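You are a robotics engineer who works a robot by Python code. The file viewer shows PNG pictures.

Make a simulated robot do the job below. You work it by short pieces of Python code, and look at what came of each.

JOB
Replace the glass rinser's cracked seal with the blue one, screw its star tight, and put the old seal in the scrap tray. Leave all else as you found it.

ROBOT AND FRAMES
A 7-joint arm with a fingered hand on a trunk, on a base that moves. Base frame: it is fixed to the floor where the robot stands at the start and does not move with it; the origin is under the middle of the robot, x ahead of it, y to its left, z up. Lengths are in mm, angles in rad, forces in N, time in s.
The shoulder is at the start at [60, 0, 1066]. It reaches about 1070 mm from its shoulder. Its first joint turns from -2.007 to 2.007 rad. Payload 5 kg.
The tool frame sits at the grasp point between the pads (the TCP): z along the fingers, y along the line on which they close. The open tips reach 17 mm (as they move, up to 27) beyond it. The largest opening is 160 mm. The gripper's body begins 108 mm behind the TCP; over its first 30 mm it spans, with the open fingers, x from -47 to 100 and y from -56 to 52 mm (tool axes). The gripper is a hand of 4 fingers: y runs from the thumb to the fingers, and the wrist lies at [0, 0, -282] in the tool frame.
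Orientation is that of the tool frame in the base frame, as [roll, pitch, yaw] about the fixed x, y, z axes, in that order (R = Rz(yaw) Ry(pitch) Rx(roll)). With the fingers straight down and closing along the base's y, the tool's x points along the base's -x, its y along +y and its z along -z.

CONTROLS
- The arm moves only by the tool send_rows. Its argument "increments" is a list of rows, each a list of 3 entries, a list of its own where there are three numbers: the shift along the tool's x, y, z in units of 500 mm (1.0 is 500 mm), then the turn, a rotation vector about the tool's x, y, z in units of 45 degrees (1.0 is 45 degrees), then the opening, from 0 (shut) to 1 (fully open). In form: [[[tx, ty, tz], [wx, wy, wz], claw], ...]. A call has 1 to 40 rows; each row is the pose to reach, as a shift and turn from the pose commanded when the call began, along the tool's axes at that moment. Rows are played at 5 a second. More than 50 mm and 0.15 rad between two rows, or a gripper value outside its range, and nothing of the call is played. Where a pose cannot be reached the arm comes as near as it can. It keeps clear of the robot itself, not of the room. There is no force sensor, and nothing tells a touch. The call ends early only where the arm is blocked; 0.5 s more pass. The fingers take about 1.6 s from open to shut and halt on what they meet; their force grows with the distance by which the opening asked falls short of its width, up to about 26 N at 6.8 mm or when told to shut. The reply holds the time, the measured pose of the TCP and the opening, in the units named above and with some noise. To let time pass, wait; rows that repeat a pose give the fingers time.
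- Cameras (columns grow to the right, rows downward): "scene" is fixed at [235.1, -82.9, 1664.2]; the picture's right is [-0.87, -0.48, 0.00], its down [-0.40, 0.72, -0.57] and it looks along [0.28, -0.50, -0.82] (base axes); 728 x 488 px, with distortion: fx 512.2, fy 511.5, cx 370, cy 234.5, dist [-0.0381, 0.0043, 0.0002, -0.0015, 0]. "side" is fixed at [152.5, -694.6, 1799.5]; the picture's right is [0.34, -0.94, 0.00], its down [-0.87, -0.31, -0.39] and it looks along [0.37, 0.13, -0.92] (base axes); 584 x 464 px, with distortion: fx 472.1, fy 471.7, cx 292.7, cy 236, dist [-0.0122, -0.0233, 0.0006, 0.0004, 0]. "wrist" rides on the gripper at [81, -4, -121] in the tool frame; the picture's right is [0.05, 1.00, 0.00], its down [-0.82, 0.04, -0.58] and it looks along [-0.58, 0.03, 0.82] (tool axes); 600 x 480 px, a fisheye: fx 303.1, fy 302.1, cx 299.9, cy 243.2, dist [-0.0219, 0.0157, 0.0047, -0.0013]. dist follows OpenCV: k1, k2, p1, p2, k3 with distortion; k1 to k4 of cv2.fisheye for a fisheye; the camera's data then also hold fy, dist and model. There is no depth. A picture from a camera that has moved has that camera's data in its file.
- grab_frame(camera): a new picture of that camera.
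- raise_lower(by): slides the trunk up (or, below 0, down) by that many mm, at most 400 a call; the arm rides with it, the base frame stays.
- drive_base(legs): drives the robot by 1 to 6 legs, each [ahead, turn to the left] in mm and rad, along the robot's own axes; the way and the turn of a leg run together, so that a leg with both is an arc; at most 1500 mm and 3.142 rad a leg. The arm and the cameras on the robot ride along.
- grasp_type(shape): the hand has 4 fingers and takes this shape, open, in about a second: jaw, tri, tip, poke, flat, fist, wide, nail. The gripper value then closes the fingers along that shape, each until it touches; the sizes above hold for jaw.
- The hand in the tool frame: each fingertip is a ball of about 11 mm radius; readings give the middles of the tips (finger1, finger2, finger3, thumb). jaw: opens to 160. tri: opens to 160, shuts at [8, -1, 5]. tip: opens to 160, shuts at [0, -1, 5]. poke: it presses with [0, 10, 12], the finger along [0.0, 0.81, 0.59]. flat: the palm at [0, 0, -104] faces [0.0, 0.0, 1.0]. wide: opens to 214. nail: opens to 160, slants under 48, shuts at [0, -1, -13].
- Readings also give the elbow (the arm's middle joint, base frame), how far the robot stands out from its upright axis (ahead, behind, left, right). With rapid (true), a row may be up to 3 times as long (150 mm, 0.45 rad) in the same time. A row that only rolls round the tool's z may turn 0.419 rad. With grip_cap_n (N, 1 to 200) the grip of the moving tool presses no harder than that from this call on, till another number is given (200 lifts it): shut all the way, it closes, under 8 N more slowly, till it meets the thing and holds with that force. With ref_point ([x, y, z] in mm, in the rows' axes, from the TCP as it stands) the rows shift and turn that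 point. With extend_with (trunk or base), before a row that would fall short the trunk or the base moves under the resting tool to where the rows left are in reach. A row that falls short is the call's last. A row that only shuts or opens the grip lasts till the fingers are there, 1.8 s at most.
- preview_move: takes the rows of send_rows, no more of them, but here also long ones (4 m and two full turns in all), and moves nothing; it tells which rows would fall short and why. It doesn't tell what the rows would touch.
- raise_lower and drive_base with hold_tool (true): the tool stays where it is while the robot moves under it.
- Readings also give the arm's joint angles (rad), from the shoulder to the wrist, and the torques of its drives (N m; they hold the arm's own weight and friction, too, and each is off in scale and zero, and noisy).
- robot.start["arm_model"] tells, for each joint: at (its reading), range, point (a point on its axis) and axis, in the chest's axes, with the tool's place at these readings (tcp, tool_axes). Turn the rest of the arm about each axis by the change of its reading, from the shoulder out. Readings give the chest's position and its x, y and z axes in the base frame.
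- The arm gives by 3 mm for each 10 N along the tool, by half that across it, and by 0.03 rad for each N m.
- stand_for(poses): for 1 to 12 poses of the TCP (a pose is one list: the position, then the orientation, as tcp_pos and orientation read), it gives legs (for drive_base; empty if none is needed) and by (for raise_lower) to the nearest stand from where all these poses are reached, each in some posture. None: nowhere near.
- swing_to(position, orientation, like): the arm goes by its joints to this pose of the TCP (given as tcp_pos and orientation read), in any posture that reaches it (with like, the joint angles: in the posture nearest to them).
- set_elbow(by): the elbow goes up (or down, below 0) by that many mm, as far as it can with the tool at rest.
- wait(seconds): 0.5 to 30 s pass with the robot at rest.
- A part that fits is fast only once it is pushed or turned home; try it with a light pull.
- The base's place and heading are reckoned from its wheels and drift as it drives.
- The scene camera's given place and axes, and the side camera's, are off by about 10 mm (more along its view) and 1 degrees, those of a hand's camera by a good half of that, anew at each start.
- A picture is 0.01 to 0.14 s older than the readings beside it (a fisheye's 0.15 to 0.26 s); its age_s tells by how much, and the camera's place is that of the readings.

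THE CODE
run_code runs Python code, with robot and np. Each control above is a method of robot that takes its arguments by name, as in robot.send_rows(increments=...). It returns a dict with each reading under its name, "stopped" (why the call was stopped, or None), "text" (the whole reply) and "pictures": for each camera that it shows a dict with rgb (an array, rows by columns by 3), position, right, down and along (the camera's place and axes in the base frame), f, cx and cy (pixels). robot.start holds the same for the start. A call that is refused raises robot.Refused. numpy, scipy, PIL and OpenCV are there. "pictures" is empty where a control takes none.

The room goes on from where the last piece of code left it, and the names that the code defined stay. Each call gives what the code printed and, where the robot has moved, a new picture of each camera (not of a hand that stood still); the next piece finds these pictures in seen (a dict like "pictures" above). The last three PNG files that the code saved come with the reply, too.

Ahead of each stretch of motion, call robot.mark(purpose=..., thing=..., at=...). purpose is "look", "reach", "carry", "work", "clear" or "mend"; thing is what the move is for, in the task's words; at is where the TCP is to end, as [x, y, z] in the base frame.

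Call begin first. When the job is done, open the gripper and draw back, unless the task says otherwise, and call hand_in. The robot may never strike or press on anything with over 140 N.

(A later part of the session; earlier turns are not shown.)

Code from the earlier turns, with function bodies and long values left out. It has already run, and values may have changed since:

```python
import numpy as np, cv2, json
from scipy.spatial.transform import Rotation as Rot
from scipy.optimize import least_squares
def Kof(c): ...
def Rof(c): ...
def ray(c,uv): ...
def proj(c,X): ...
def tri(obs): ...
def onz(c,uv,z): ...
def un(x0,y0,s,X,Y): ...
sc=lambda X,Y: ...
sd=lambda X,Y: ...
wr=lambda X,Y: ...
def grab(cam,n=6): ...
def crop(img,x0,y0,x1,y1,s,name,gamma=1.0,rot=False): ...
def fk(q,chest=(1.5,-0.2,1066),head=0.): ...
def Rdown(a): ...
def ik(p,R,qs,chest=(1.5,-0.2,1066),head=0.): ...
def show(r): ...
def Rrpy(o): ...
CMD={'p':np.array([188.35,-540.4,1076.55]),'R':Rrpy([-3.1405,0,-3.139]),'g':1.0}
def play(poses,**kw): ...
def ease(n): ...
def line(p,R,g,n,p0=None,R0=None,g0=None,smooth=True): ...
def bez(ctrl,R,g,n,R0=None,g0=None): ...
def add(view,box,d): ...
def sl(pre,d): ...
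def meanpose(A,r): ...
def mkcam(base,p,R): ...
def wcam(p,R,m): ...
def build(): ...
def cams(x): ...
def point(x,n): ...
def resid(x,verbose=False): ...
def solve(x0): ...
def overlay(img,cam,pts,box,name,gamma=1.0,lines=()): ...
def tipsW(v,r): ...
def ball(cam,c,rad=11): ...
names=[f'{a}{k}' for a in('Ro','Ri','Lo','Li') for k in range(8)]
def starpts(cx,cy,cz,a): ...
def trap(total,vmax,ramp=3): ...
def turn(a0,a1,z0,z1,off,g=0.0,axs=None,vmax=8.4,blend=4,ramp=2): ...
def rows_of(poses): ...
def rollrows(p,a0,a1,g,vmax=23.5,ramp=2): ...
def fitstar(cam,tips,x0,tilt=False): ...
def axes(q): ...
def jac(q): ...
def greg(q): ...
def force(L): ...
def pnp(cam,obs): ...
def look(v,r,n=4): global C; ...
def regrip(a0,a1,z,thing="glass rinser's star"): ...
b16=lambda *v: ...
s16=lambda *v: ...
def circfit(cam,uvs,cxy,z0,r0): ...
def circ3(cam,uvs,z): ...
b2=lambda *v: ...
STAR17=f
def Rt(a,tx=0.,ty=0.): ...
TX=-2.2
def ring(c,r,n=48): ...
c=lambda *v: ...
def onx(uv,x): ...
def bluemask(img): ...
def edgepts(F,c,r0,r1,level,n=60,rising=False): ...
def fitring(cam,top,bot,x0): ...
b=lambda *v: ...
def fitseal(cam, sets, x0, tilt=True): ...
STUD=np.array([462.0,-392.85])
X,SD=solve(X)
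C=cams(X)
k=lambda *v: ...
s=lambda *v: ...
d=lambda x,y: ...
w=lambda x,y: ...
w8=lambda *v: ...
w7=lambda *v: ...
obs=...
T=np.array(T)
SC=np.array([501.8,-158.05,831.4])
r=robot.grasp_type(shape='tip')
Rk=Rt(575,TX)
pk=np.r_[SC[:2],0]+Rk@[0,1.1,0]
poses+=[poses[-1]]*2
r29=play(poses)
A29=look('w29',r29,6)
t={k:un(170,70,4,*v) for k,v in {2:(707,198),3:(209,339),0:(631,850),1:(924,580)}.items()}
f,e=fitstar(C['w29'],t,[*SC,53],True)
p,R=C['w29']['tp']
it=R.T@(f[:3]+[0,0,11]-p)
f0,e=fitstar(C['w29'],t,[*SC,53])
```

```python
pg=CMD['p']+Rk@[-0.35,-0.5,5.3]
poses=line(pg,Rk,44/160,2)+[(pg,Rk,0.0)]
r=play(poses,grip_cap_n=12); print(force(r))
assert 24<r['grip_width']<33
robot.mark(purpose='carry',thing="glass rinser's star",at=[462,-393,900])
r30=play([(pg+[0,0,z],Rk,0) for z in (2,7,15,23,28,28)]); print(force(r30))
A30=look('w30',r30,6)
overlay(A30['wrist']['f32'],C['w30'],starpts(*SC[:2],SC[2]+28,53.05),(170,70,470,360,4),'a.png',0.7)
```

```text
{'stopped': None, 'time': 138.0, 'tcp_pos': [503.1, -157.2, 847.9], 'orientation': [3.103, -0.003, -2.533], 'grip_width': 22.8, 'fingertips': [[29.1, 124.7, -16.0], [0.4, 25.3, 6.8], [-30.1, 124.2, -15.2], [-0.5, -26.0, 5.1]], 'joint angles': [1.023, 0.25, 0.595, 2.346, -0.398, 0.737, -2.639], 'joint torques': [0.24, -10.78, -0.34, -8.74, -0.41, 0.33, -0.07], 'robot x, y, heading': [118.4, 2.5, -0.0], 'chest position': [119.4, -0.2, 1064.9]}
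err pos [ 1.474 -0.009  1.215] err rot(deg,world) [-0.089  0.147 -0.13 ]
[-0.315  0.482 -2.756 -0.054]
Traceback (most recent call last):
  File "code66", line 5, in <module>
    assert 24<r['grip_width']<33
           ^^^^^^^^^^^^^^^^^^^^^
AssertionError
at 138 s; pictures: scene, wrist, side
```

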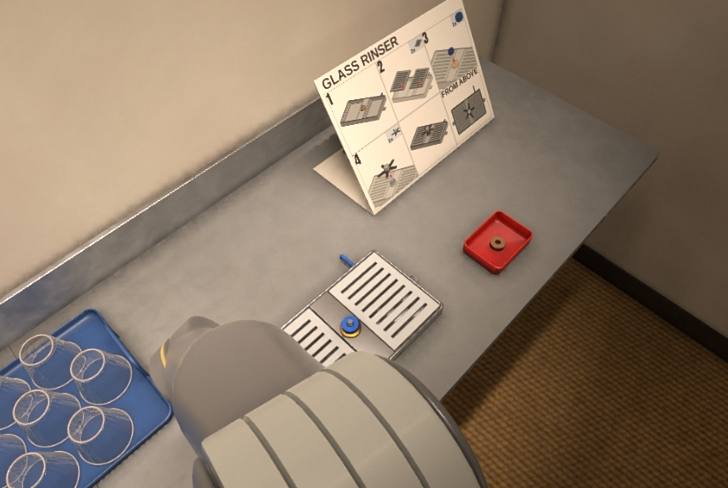

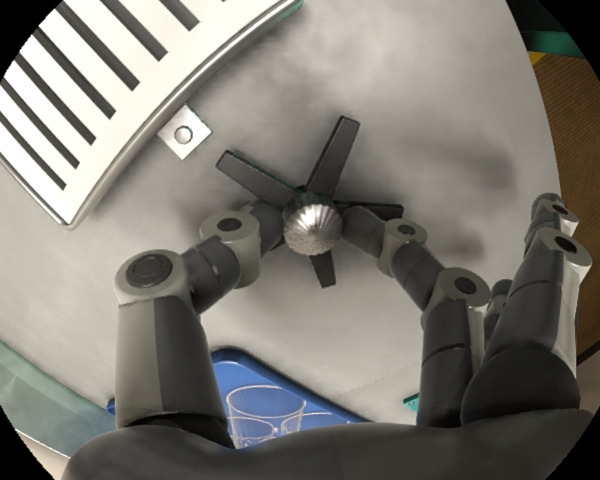

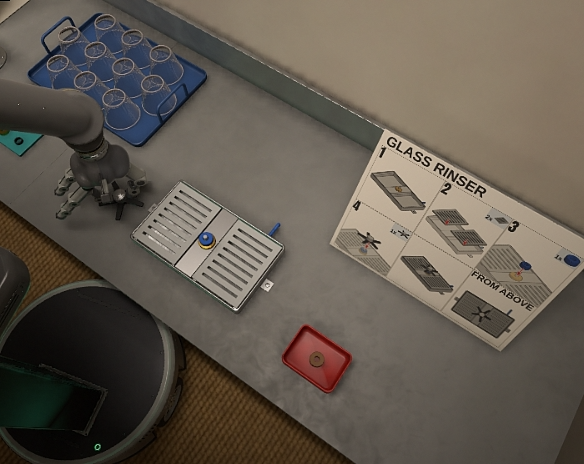

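```python
robot.mark(purpose='carry',thing="glass rinser's star",at=[462,-393,900])
r30=play([(pg+[0,0,z],Rk,0) for z in (0,2,7,15,23,28,28)]); print(force(r30))
A30=look('w30',r30,6)
overlay(A30['wrist']['f32'],C['w30'],starpts(*SC[:2],SC[2]+28,53.05),(170,70,470,360,4),'a.png',0.6)
```

```text
{'stopped': None, 'time': 139.9, 'tcp_pos': [502.2, -157.9, 874.6], 'orientation': [3.104, -0.002, -2.534], 'grip_width': 23.9, 'fingertips': [[30.6, 98.3, 3.3], [-0.4, 23.0, 6.2], [-30.0, 94.9, 4.6], [-0.1, -24.5, 4.7]], 'joint angles': [1.051, 0.182, 0.62, 2.328, -0.353, 0.82, -2.723], 'joint torques': [0.67, -10.98, -0.53, -10.85, -0.45, 0.31, -0.15], 'robot x, y, heading': [118.4, 2.4, -0.0], 'chest position': [119.5, -0.2, 1064.9]}
err pos [ 0.574 -0.709 -0.085] err rot(deg,world) [-0.103  0.068 -0.187]
[-0.301  0.155  2.127  0.017]
at 140 s; pictures: scene, wrist, side, a.png
```

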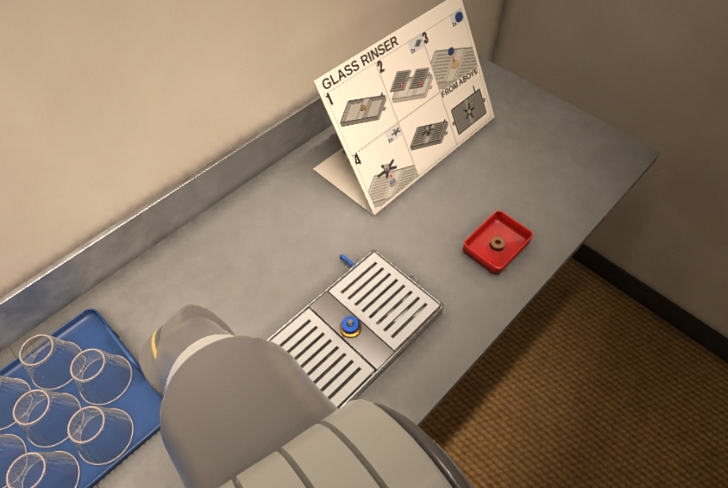

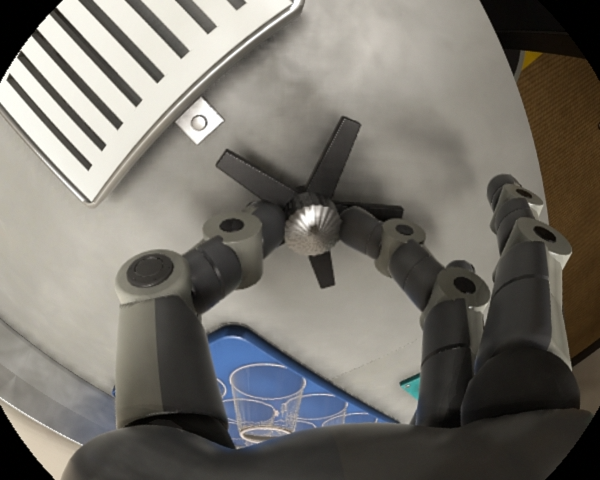

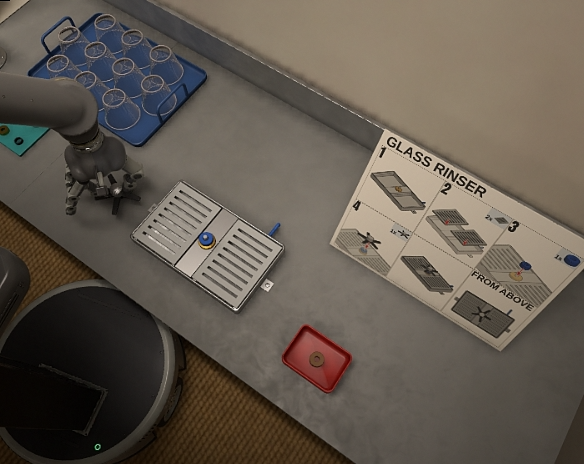

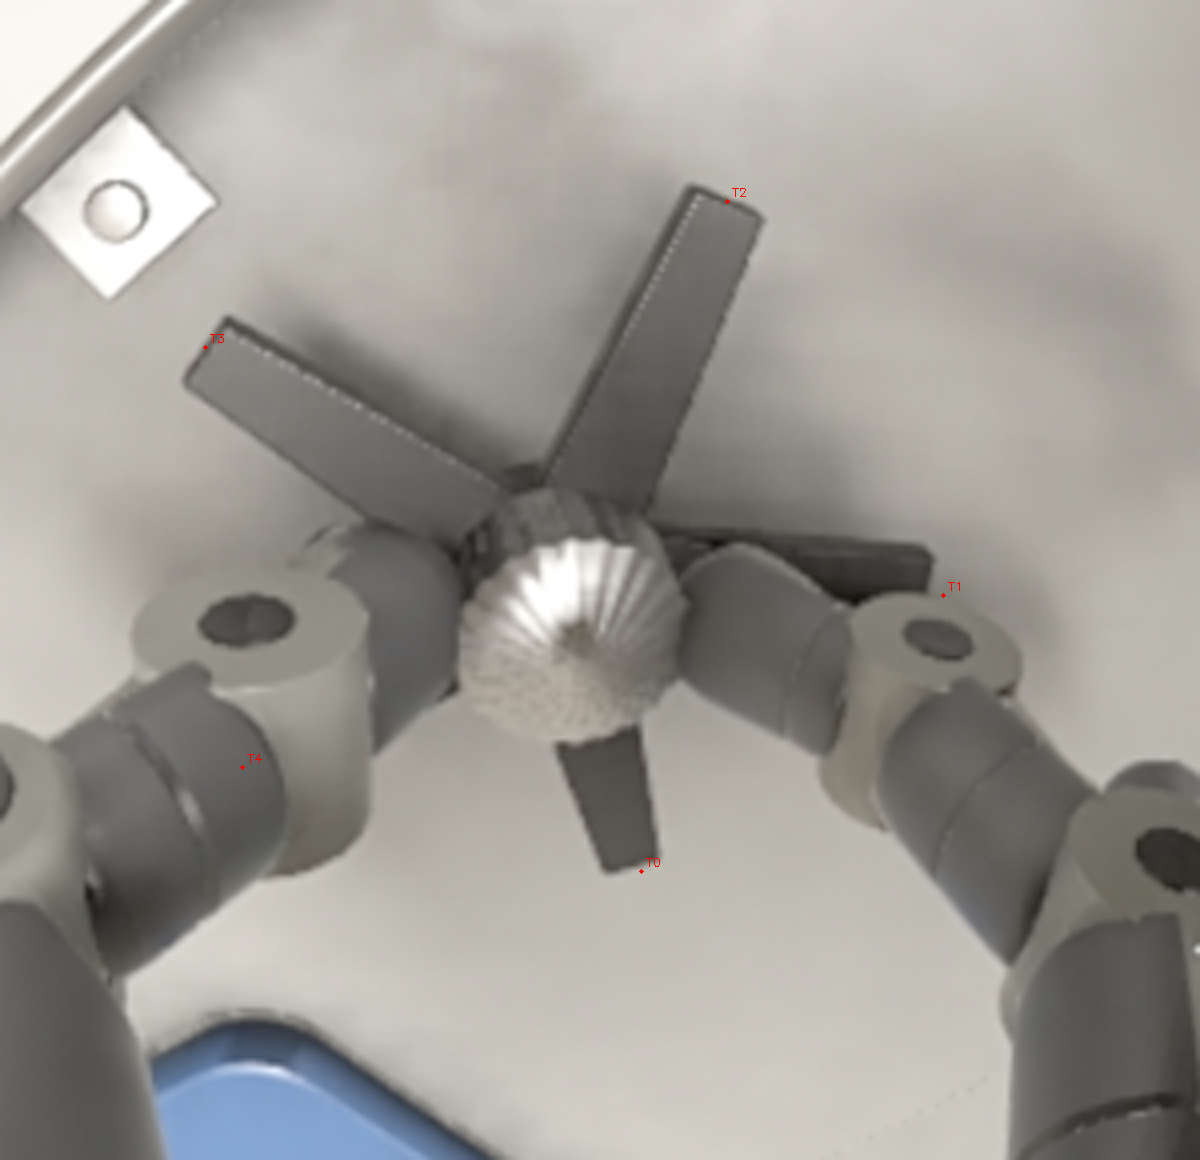

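```python
ct=wcam(np.zeros(3),np.eye(3),X['mount'])
def fitstar2(cam,tips,knob,x0,Rb_=np.eye(3)):
    # star frame: origin at the arms' top, z up; Rb_ maps the upright star into the camera's frame
    def pose(v): return v[:3],Rot.from_rotvec([v[4],v[5],0]).as_matrix()@Rb_@Rot.from_euler('z',v[3],degrees=True).as_matrix()
    def f(v):
        c,Rm=pose(v); e=list((proj(cam,[c+Rm@[55.35*np.cos(np.radians(72*k)),55.35*np.sin(np.radians(72*k)),0] for k in tips])-np.array(list(tips.values()))).ravel())
        n=Rm[:,2]; cc=c+n*KH
        for uv in knob:
            o,d=ray(cam,uv); P=o+d*((cc-o)@n)/(d@n); e.append((np.linalg.norm(P-cc)-15.05)*1.5)
        return e
    s=least_squares(f,np.r_[x0,0,0],x_scale=[1,1,1,1,.02,.02]); return (*pose(s.x),np.round(s.fun,2))
KH=15.4
FLIP=np.diag([-1.,1,-1])
w7=lambda *v:un(170,70,4,*v)
# check on the resting star
c,Rm,e=fitstar2(ct,{k:w7(*v) for k,v in {2:(707,198),3:(209,339),0:(631,850),1:(924,580)}.items()},[w7(*v) for v in[(433,625),(465,555),(555,519),(635,545),(666,615),(635,690),(550,721),(465,692)]],[0,0,20,18],FLIP)
print(c,np.degrees(Rm[:2,2]),e)
tips30={k:w7(*v) for k,v in {2:(730,205),3:(204,355),0:(634,866),1:(930,583)}.items()}
c,Rm,e=fitstar2(ct,tips30,[w7(*v) for v in[(459,655),(490,575),(578,539),(655,568),(686,630),(655,710),(570,744),(490,718)]],[0,0,16,18],FLIP)
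print(c,np.degrees(Rm[:2,2]),e); SH=(c,Rm)
```

```text
[-0.46  -2.079 20.864] [0.081 1.691] [ 0.31  0.12 -0.34  0.24  0.19  0.19 -0.14  0.15 -0.01 -0.3   0.02  0.32 -0.53  0.39  0.27  0.24]
[ 0.046 -0.857 15.168] [-0.424  7.02 ] [ 0.05  0.12  0.08  0.42  0.21 -0.24 -0.23  0.5  -1.27 -0.09  0.08 -1.13 -1.28  0.41  0.32 -0.71]
at 140 s; pictures: none, as the robot has not moved
```

```python
def starlines(c,Rm):
    L=[[c+Rm@[15.05*np.cos(t),15.05*np.sin(t),KH] for t in np.linspace(0,2*np.pi,50)],[c+Rm@[14.8*np.cos(t),14.8*np.sin(t),1] for t in np.linspace(0,2*np.pi,30)]]
    for k in range(5):
        Rk_=Rm@Rot.from_euler('z',72*k,degrees=True).as_matrix()
        L.append([c+Rk_@[x,s*(4.5+(55.35-x)*0.065),0] for x in np.linspace(25,55.35,8) for s in(-1,1)]+[c+Rk_@[55.35,y,0] for y in(-2,0,2)])
    return L
overlay(A30['wrist']['f32'],ct,{},(210,110,410,295,6),'a.png',0.5,starlines(*SH))
overlay(A29['wrist']['f32'],ct,{},(210,110,410,295,6),'b.png',0.5,starlines(*fitstar2(ct,{k:w7(*v) for k,v in {2:(707,198),3:(209,339),0:(631,850),1:(924,580)}.items()},[],[0,0,20,18],FLIP)[:2]))
```

```text
at 140 s; pictures: a.png, b.png
```

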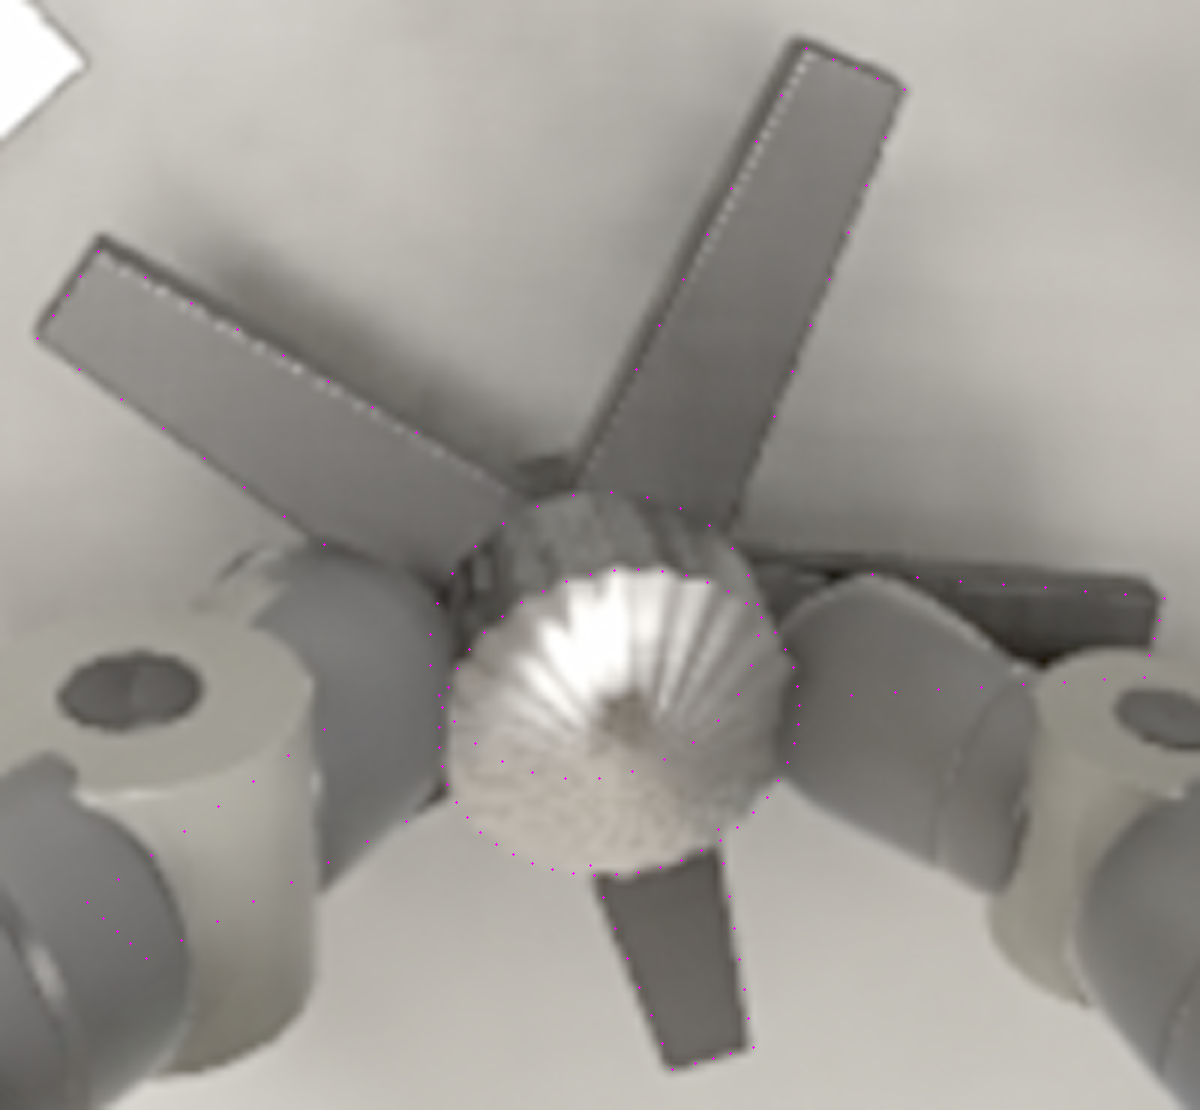

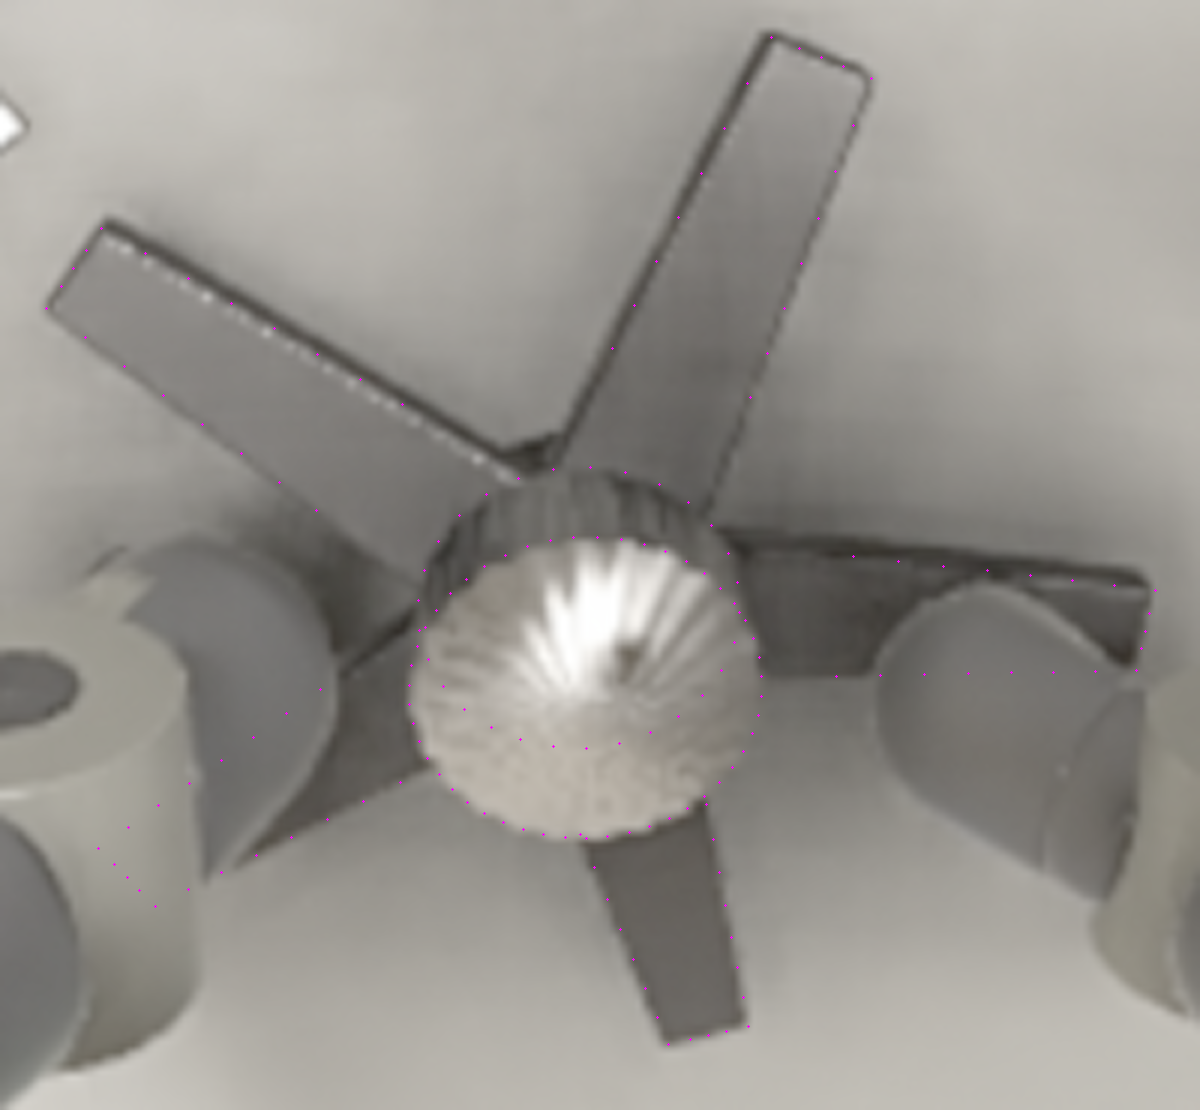

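```python
def Rstar(a,SH):
    n=SH[1][:,2]; tgt=np.array([0,0,-1.]); ax=np.cross(n,tgt); ang=np.arcsin(np.linalg.norm(ax))
    return Rdown(a)@Rot.from_rotvec(ax/np.linalg.norm(ax)*ang).as_matrix()
def pose_star(a,xy,ztop,SH):
    R=Rstar(a,SH); return np.r_[xy,ztop]-R@SH[0],R
pp,Rp=pose_star(558,STUD,884+6,SH); print(pp,Rp@SH[1][:,2])
p=CMD['p'].copy()
poses=bez([p+[0,-10,50],pp+[8,60,28],pp],Rp,0,12); poses+=[poses[-1]]*2
print(np.array([q[0] for q in poses]).round(0)); t=robot.preview_move(increments=rows_of(poses))['text']; print(t); assert t.startswith('every')
robot.mark(purpose='carry',thing="glass rinser's star",at=[float(v) for v in pp.round()])
r31=play(poses); print(force(r31))
A31=look('w31',r31,6)
overlay(A31['wrist']['f32'],ct,{},(210,110,410,295,6),'a.png',0.5,starlines(*SH))
overlay(A31['wrist']['f32'],C['w31'],{**{n:point(X,n) for n in names}},(170,50,470,340,4),'b.png',0.8,[ring([*STUD,865],15),ring([*STUD,847.5],19)])
```

```text
[ 462.248 -393.829  905.159] [-0.  0.  1.]
[[ 502. -159.  880.]
 [ 500. -167.  891.]
 [ 498. -184.  902.]
 [ 493. -209.  911.]
 [ 488. -238.  917.]
 [ 483. -269.  920.]
 [ 477. -300.  921.]
 [ 472. -330.  920.]
 [ 468. -356.  916.]
 [ 465. -376.  912.]
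 [ 463. -389.  907.]
 [ 462. -394.  905.]
 [ 462. -394.  905.]
 [ 462. -394.  905.]]
every row is in reach
fingertips at the last pose, as now bent (base frame): [[404.0, -309.0, 914.0], [455.0, -372.0, 902.0], [462.0, -295.0, 913.0], [470.0, -417.0, 898.0]]
{'stopped': None, 'time': 142.8, 'tcp_pos': [463.0, -393.2, 904.4], 'orientation': [3.017, 0.01, -2.829], 'grip_width': 23.9, 'fingertips': [[30.1, 94.8, 4.8], [-0.4, 23.0, 6.2], [-30.0, 94.9, 4.6], [-0.1, -24.5, 4.7]], 'joint angles': [1.365, 0.449, 0.482, 1.855, -0.504, 1.182, -3.012], 'joint torques': [0.24, -19.56, 1.68, -11.9, -0.26, 0.37, -0.08], 'robot x, y, heading': [118.4, 2.4, -0.0], 'chest position': [118.9, -0.6, 1065.9]}
err pos [ 0.752  0.629 -0.759] err rot(deg,world) [ 0.142 -0.111 -0.063]
[ 0.327  1.086  1.189 -0.046]
at 143 s; pictures: scene, wrist, side, a.png, b.png
```

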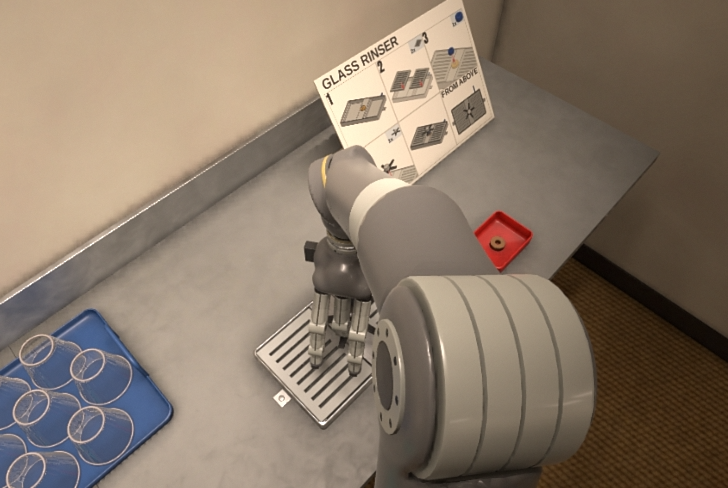

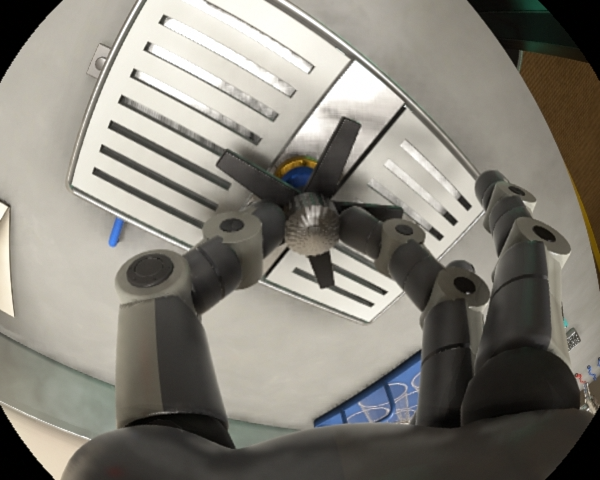

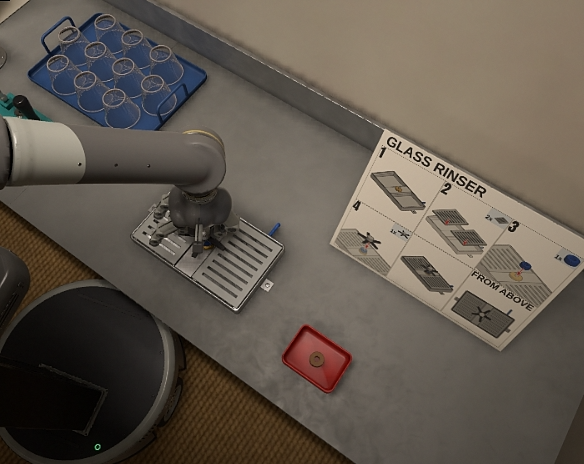

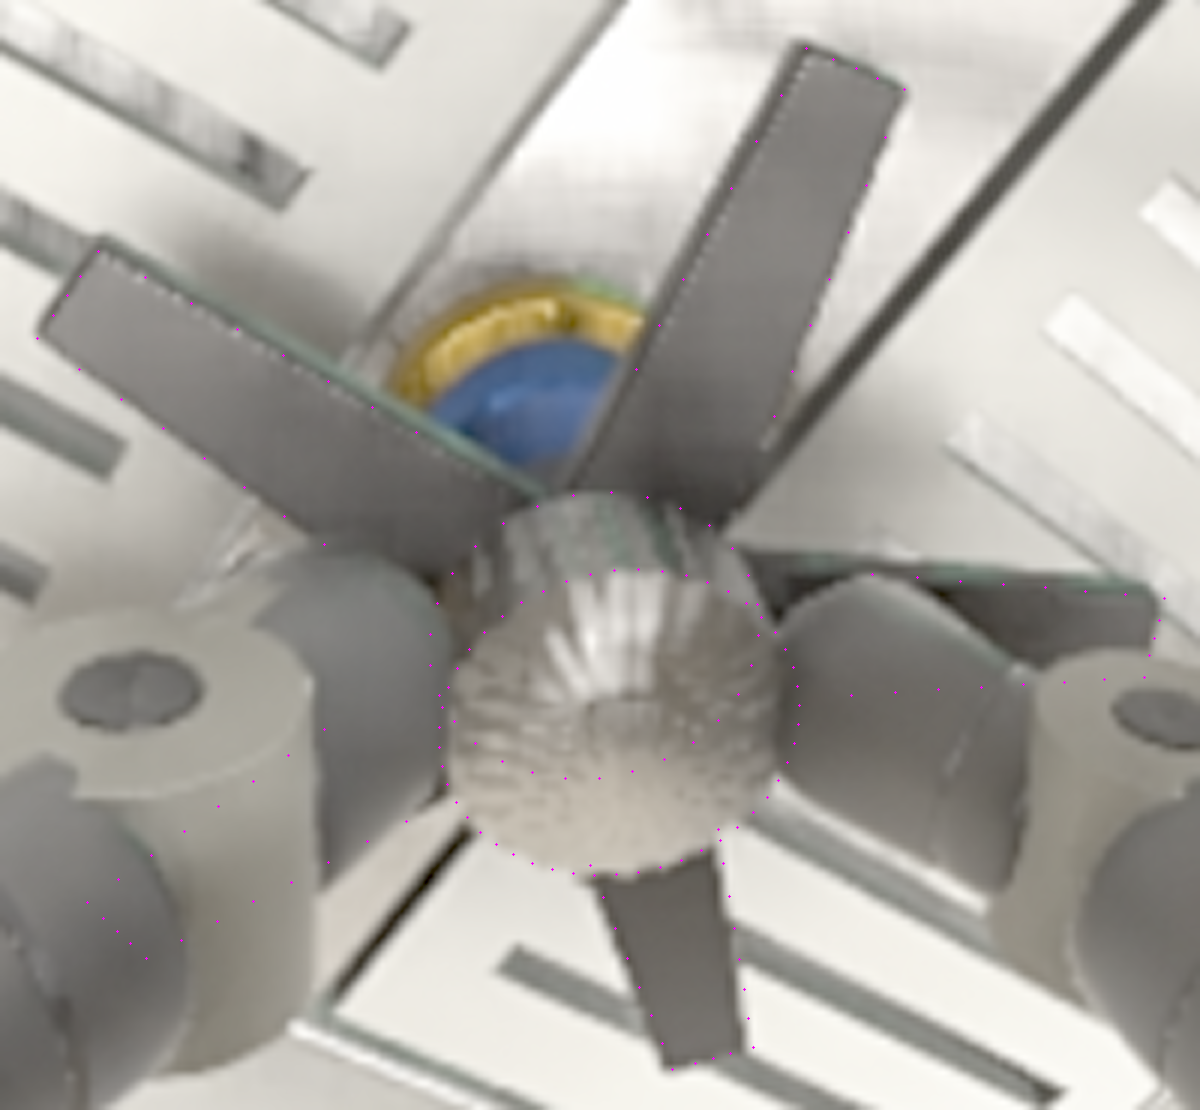

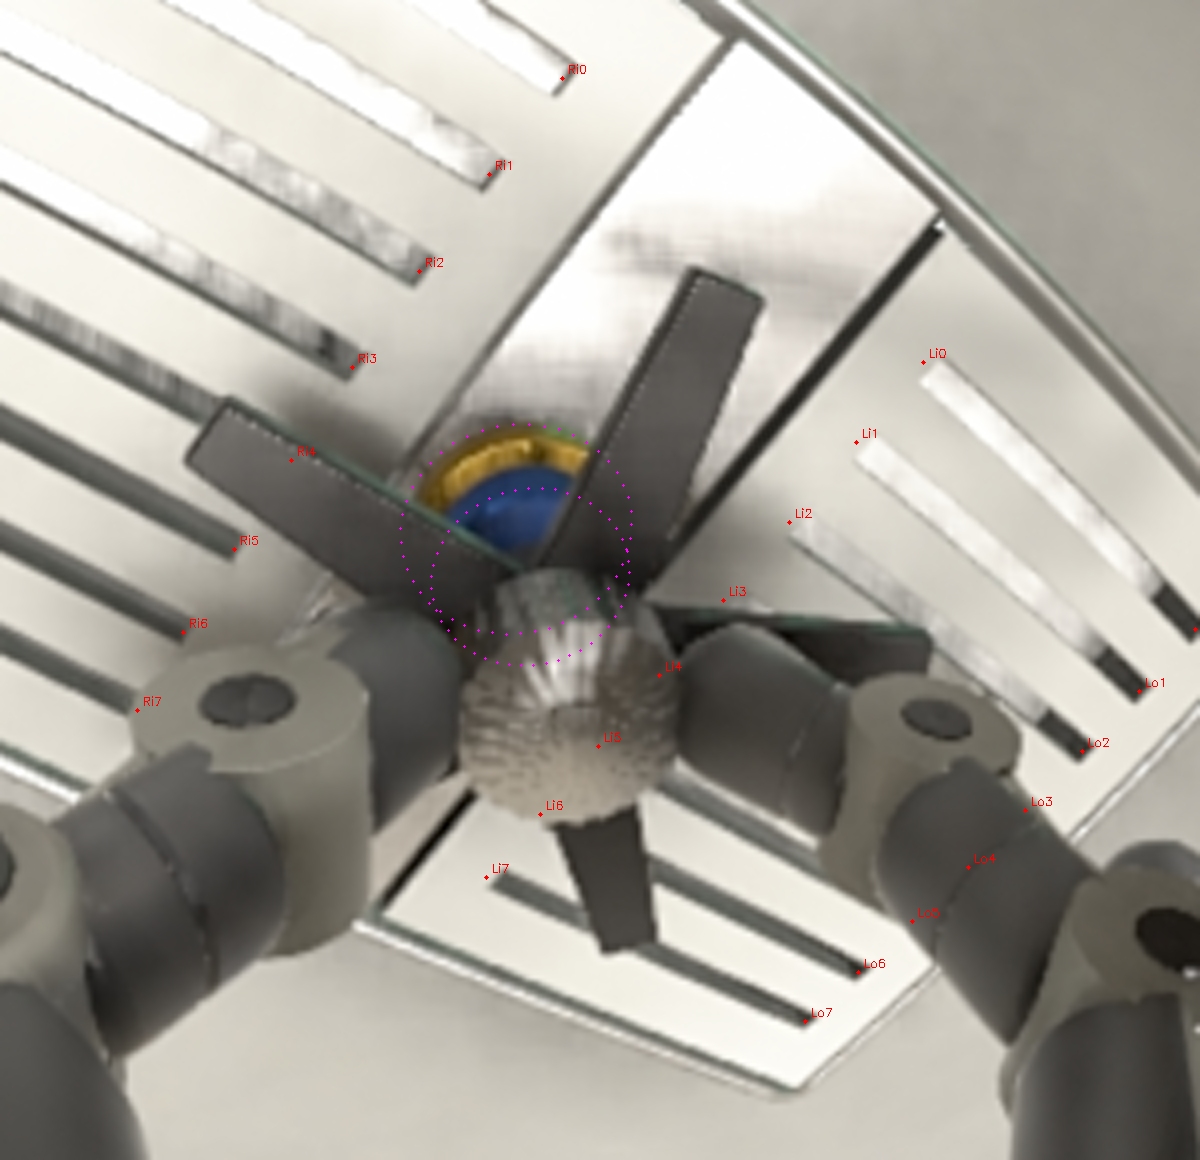

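```python
add('w31',(170,50,4),{**sl('Ri',{0:(567,80),1:(494,176),2:(425,271),3:(358,365),5:(239,546),6:(187,629)})})
crop(A31['wrist']['f32'],60,0,260,200,5,'a.png',1)
X,SD=solve(X); C=cams(X); p,R=C['w31']['tp']
c=p+R@SH[0]; n=R@SH[1][:,2]; print(X['pose_w31'],'star',c,'axis',np.degrees(n[:2]),'bore',c-9*n,'stud',X['pt_stud'],'star0',X['star'][:3])
```

```text
[ 0.053 -0.637  0.898 -0.001 -0.     0.002] star [ 462.682 -392.999  890.006] axis [-0.069 -0.016] bore [ 462.693 -392.996  881.006] stud [ 462.106 -392.823  874.828] star0 [ 461.961 -392.548  876.72 ]
at 143 s; pictures: a.png
```

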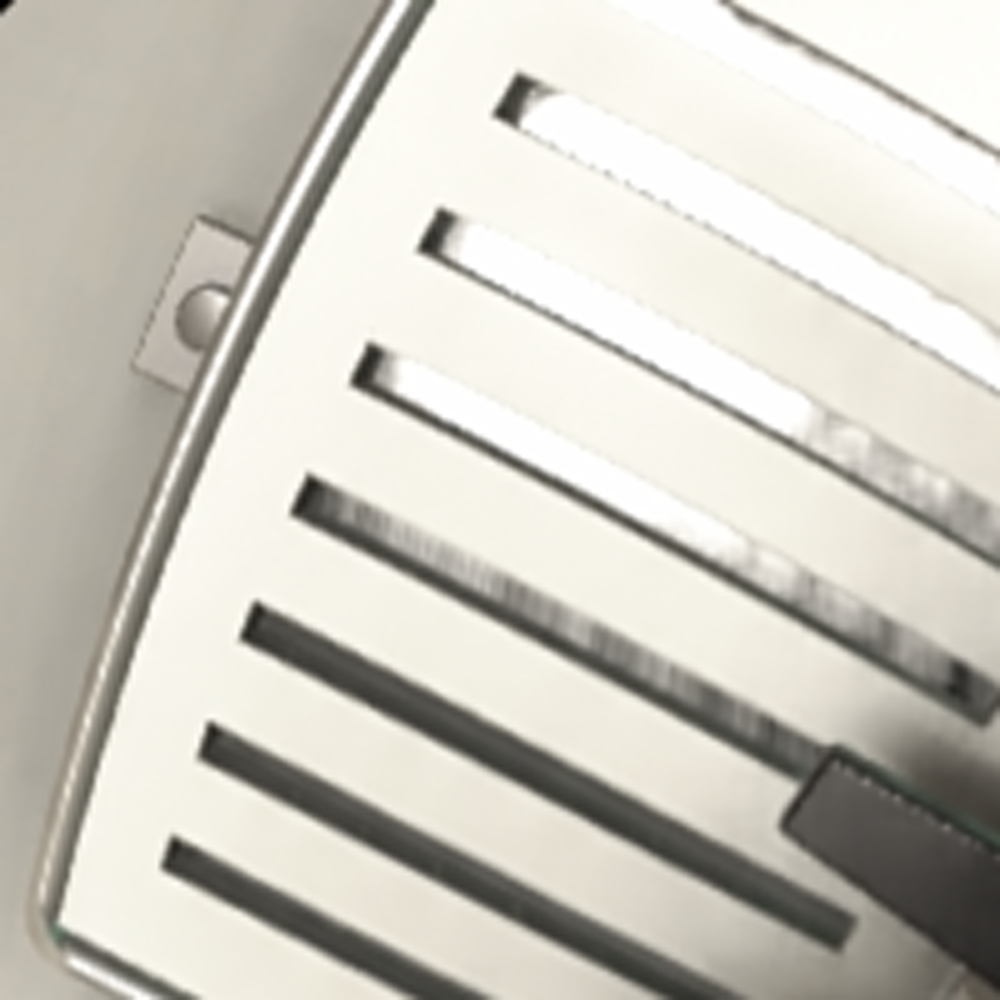

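```python
add('w31',(60,0,5),sl('Ro',{1:(505,95),2:(428,229),3:(360,363),4:(300,494),5:(248,619),6:(205,740),7:(168,853)}))
X,SD=solve(X); C=cams(X); p,R=C['w31']['tp']
c=p+R@SH[0]; n=R@SH[1][:,2]; print(X['pose_w31'],'star',c,'axis',np.degrees(n[:2]))
AX2=np.array([461.65,-392.8]); d=np.r_[AX2-c[:2],0]; print(d); BIAS=CMD['p']-p; print('bias',BIAS)
p1=CMD['p']+d; dz=883.0-c[2]
poses=[(p1+[0,0,dz*t],Rp,0) for t in (0.2,0.5,0.75,0.9,1,1,1)]
r32=play(poses); print(force(r32))
A32=look('w32',r32,6)
overlay(A32['wrist']['f32'],ct,{},(210,110,410,295,6),'a.png',0.5,starlines(*SH))
overlay(A32['wrist']['f32'],C['w32'],{**{n:point(X,n) for n in names}},(80,0,380,270,4),'b.png',0.8,[ring([*STUD,865],15),ring([*STUD,847.5],19)])
```

```text
[ 0.071 -0.653  0.737 -0.    -0.     0.   ] star [ 462.704 -393.005  889.846] axis [-0.081 -0.049]
[-1.054  0.205  0.   ]
bias [-0.682  0.169  0.155]
{'stopped': None, 'time': 144.3, 'tcp_pos': [462.4, -394.2, 899.7], 'orientation': [3.017, 0.009, -2.828], 'grip_width': 23.9, 'fingertips': [[30.1, 94.8, 4.8], [-0.4, 23.0, 6.2], [-30.0, 94.9, 4.6], [-0.1, -24.5, 4.7]], 'joint angles': [1.363, 0.459, 0.478, 1.861, -0.504, 1.166, -3.007], 'joint torques': [1.85, -17.85, -0.38, -11.08, -1.03, 0.19, -0.14], 'robot x, y, heading': [118.4, 2.5, -0.0], 'chest position': [119.0, -0.4, 1066.0]}
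err pos [ 1.207 -0.576  1.387] err rot(deg,world) [ 0.125 -0.056 -0.006]
[-2.406 -0.592 -2.466  0.005]
at 144 s; pictures: scene, wrist, side, a.png, b.png
```

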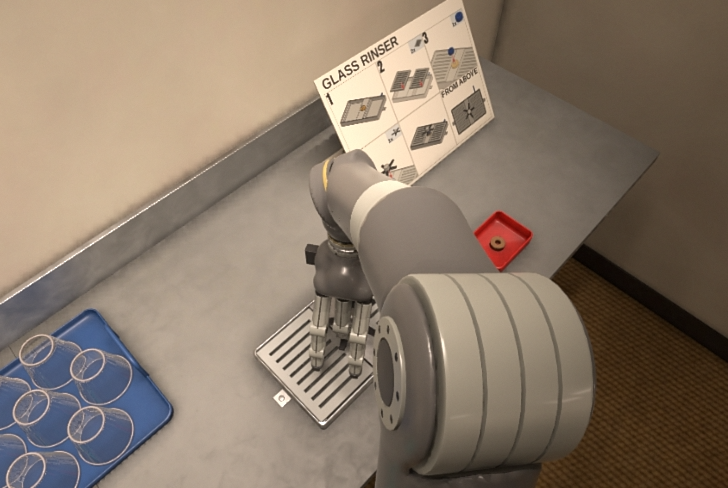

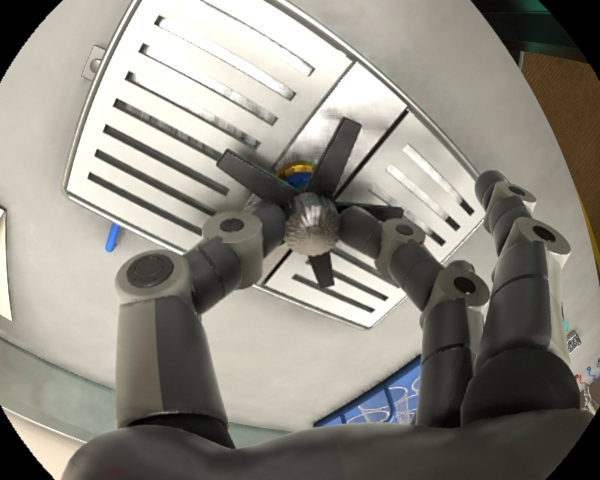

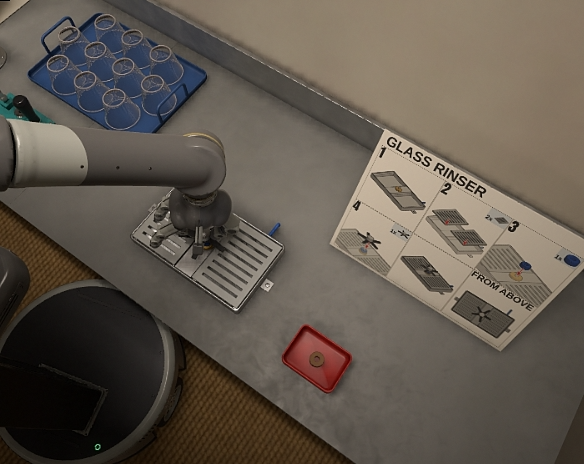

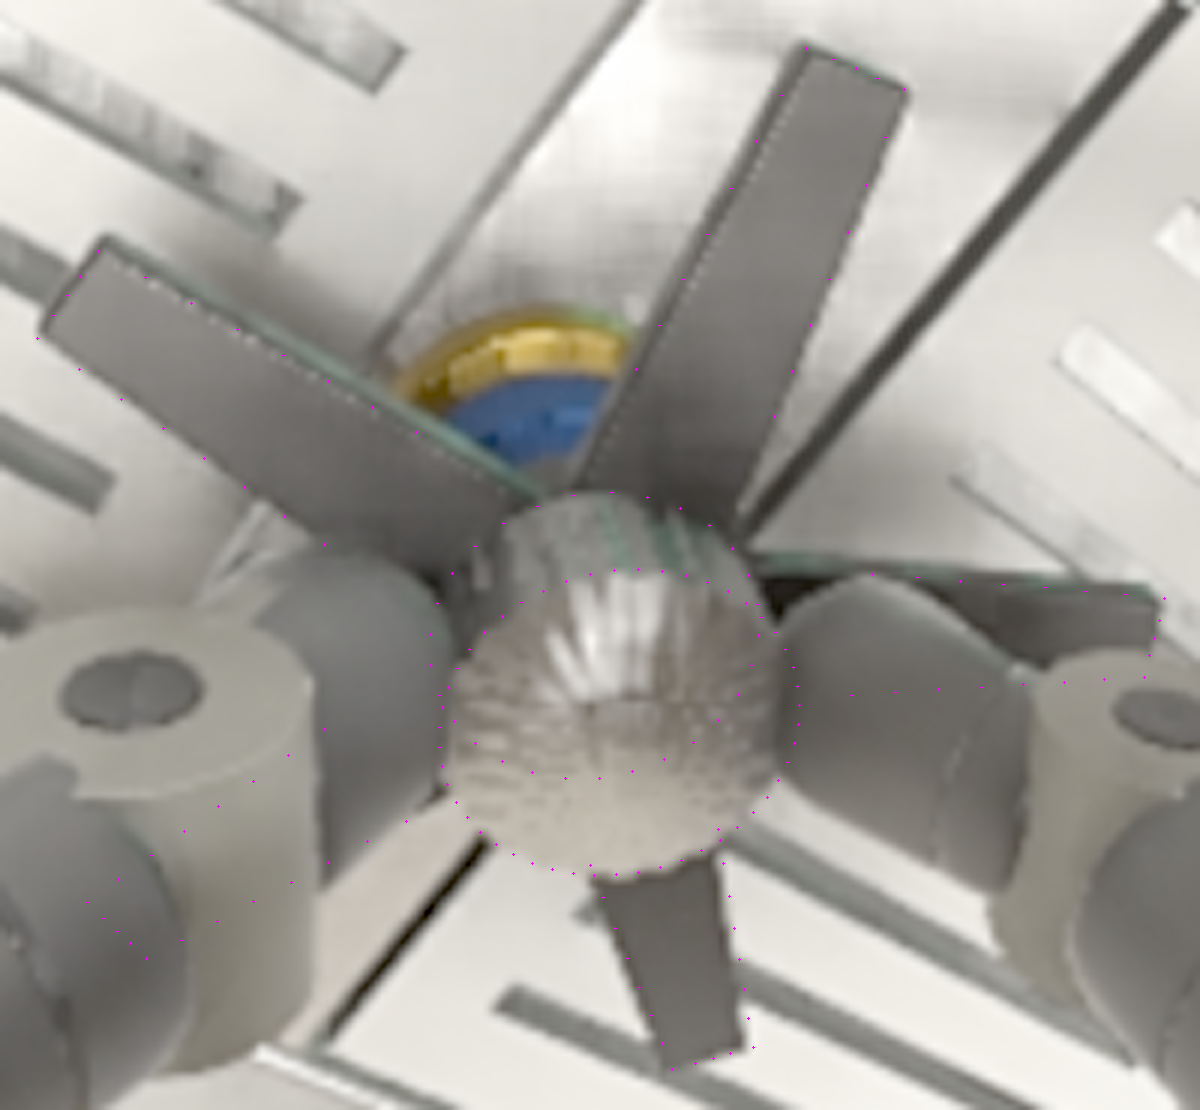

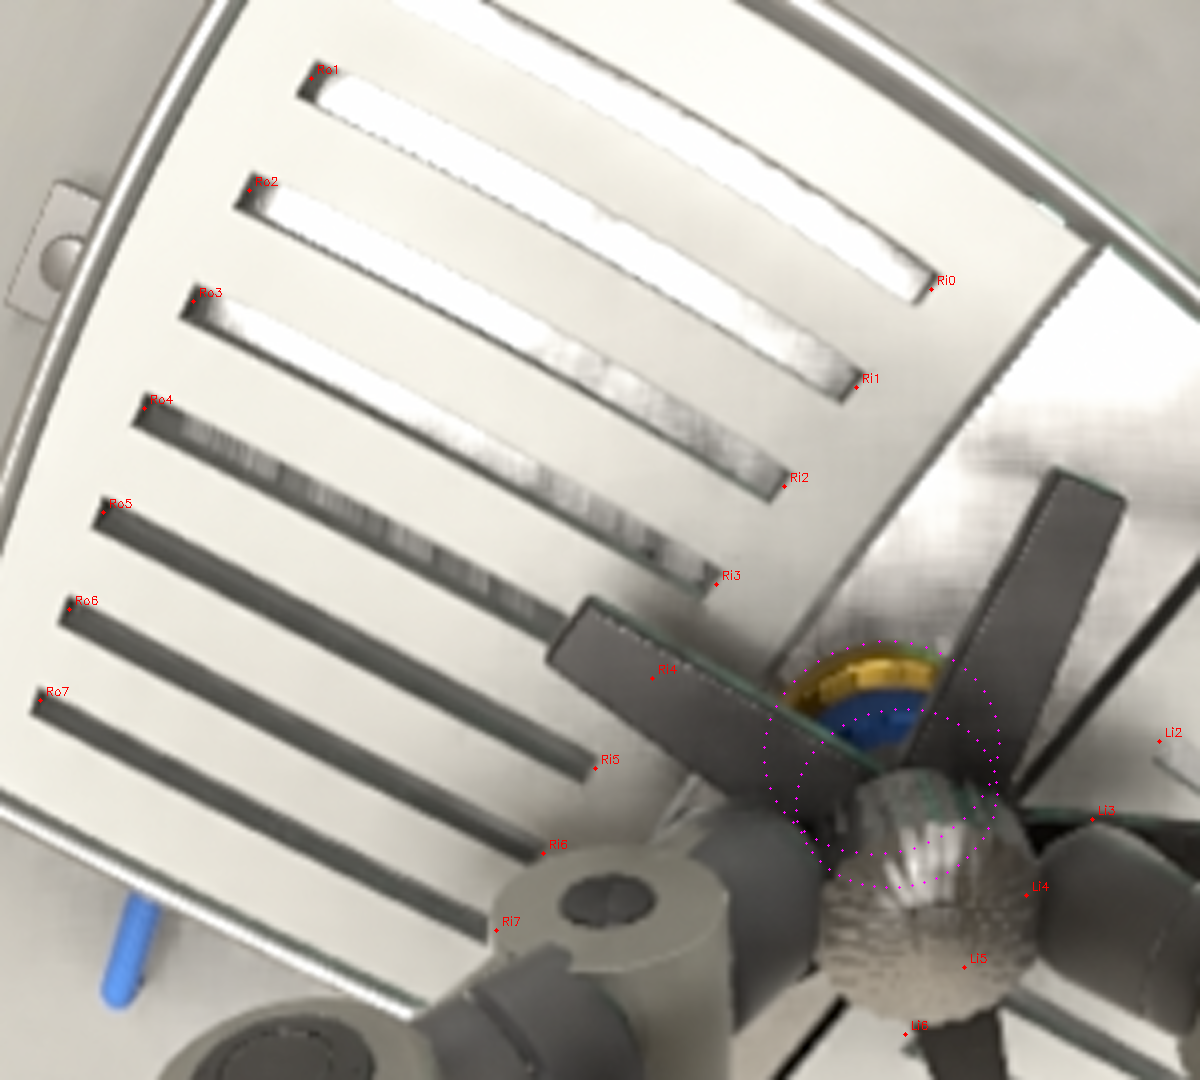

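```python
add('w32',(80,0,4),{**sl('Ro',{1:(307,78),2:(244,190),3:(188,302),4:(139,409),5:(98,513),6:(64,610),7:(35,701)}),**sl('Ri',{0:(927,287),1:(852,386),2:(779,485),3:(710,582),5:(591,769)})})
X,SD=solve(X); C=cams(X); p,R=C['w32']['tp']; c=p+R@SH[0]; print(X['pose_w32'],'star',c,np.degrees((R@SH[1][:,2])[:2]))
assert np.linalg.norm(c[:2]-AX2)<1.5
def turn2(a0,a1,z0,z1,SH,bias,g=0.0,vmax=8.0):
    out=[]; d0=CMD['p']-pose_star(a0,AX2,z0,SH)[0]-bias
    for i,t in enumerate(trap(a1-a0,vmax,2)):
        pp,R=pose_star(a0+(a1-a0)*t,AX2,z0+(z1-z0)*t,SH); out.append((pp+bias+d0*max(0,1-(i+1)/4),R,g))
    return out
B0=np.array([-0.3,0.1,0])
robot.mark(purpose='work',thing="glass rinser's star",at=[461,-392,897])
poses=turn2(558,378,882.8,881.6,SH,B0); poses+=[poses[-1]]*2
t=robot.preview_move(increments=rows_of(poses))['text']; assert t.startswith('every'),t
r33=play(poses); print(force(r33))
A33=look('w33',r33,6)
overlay(A33['wrist']['f32'],ct,{},(210,110,410,295,6),'a.png',0.5,starlines(*SH))
overlay(A33['wrist']['f32'],C['w33'],{**{n:point(X,n) for n in names}},(200,60,520,360,3.6),'b.png',0.8,[ring([*STUD,865],15),ring([*STUD,847.5],19)])
```

```text
[-0.001  0.525 -0.238  0.001  0.001 -0.   ] star [ 461.49  -392.591  884.121] [ 0.013 -0.168]
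{'stopped': None, 'time': 149.8, 'tcp_pos': [462.3, -391.3, 898.0], 'orientation': [3.015, 0.002, 0.312], 'grip_width': 23.9, 'fingertips': [[30.1, 94.8, 4.8], [-0.4, 23.0, 6.2], [-30.0, 94.9, 4.6], [0.2, -24.4, 3.6]], 'joint angles': [0.796, 0.278, -0.138, 2.079, -0.213, 0.777, 0.14], 'joint torques': [1.69, -14.83, -3.72, -9.3, -0.95, 0.3, -0.08], 'robot x, y, heading': [118.5, 2.5, -0.0], 'chest position': [119.2, -0.3, 1065.5]}
err pos [1.198 0.421 1.241] err rot(deg,world) [-0.11  -0.361 -0.097]
[-2.425 -1.734 -3.768 -0.035]
at 150 s; pictures: scene, wrist, side, a.png, b.png
```

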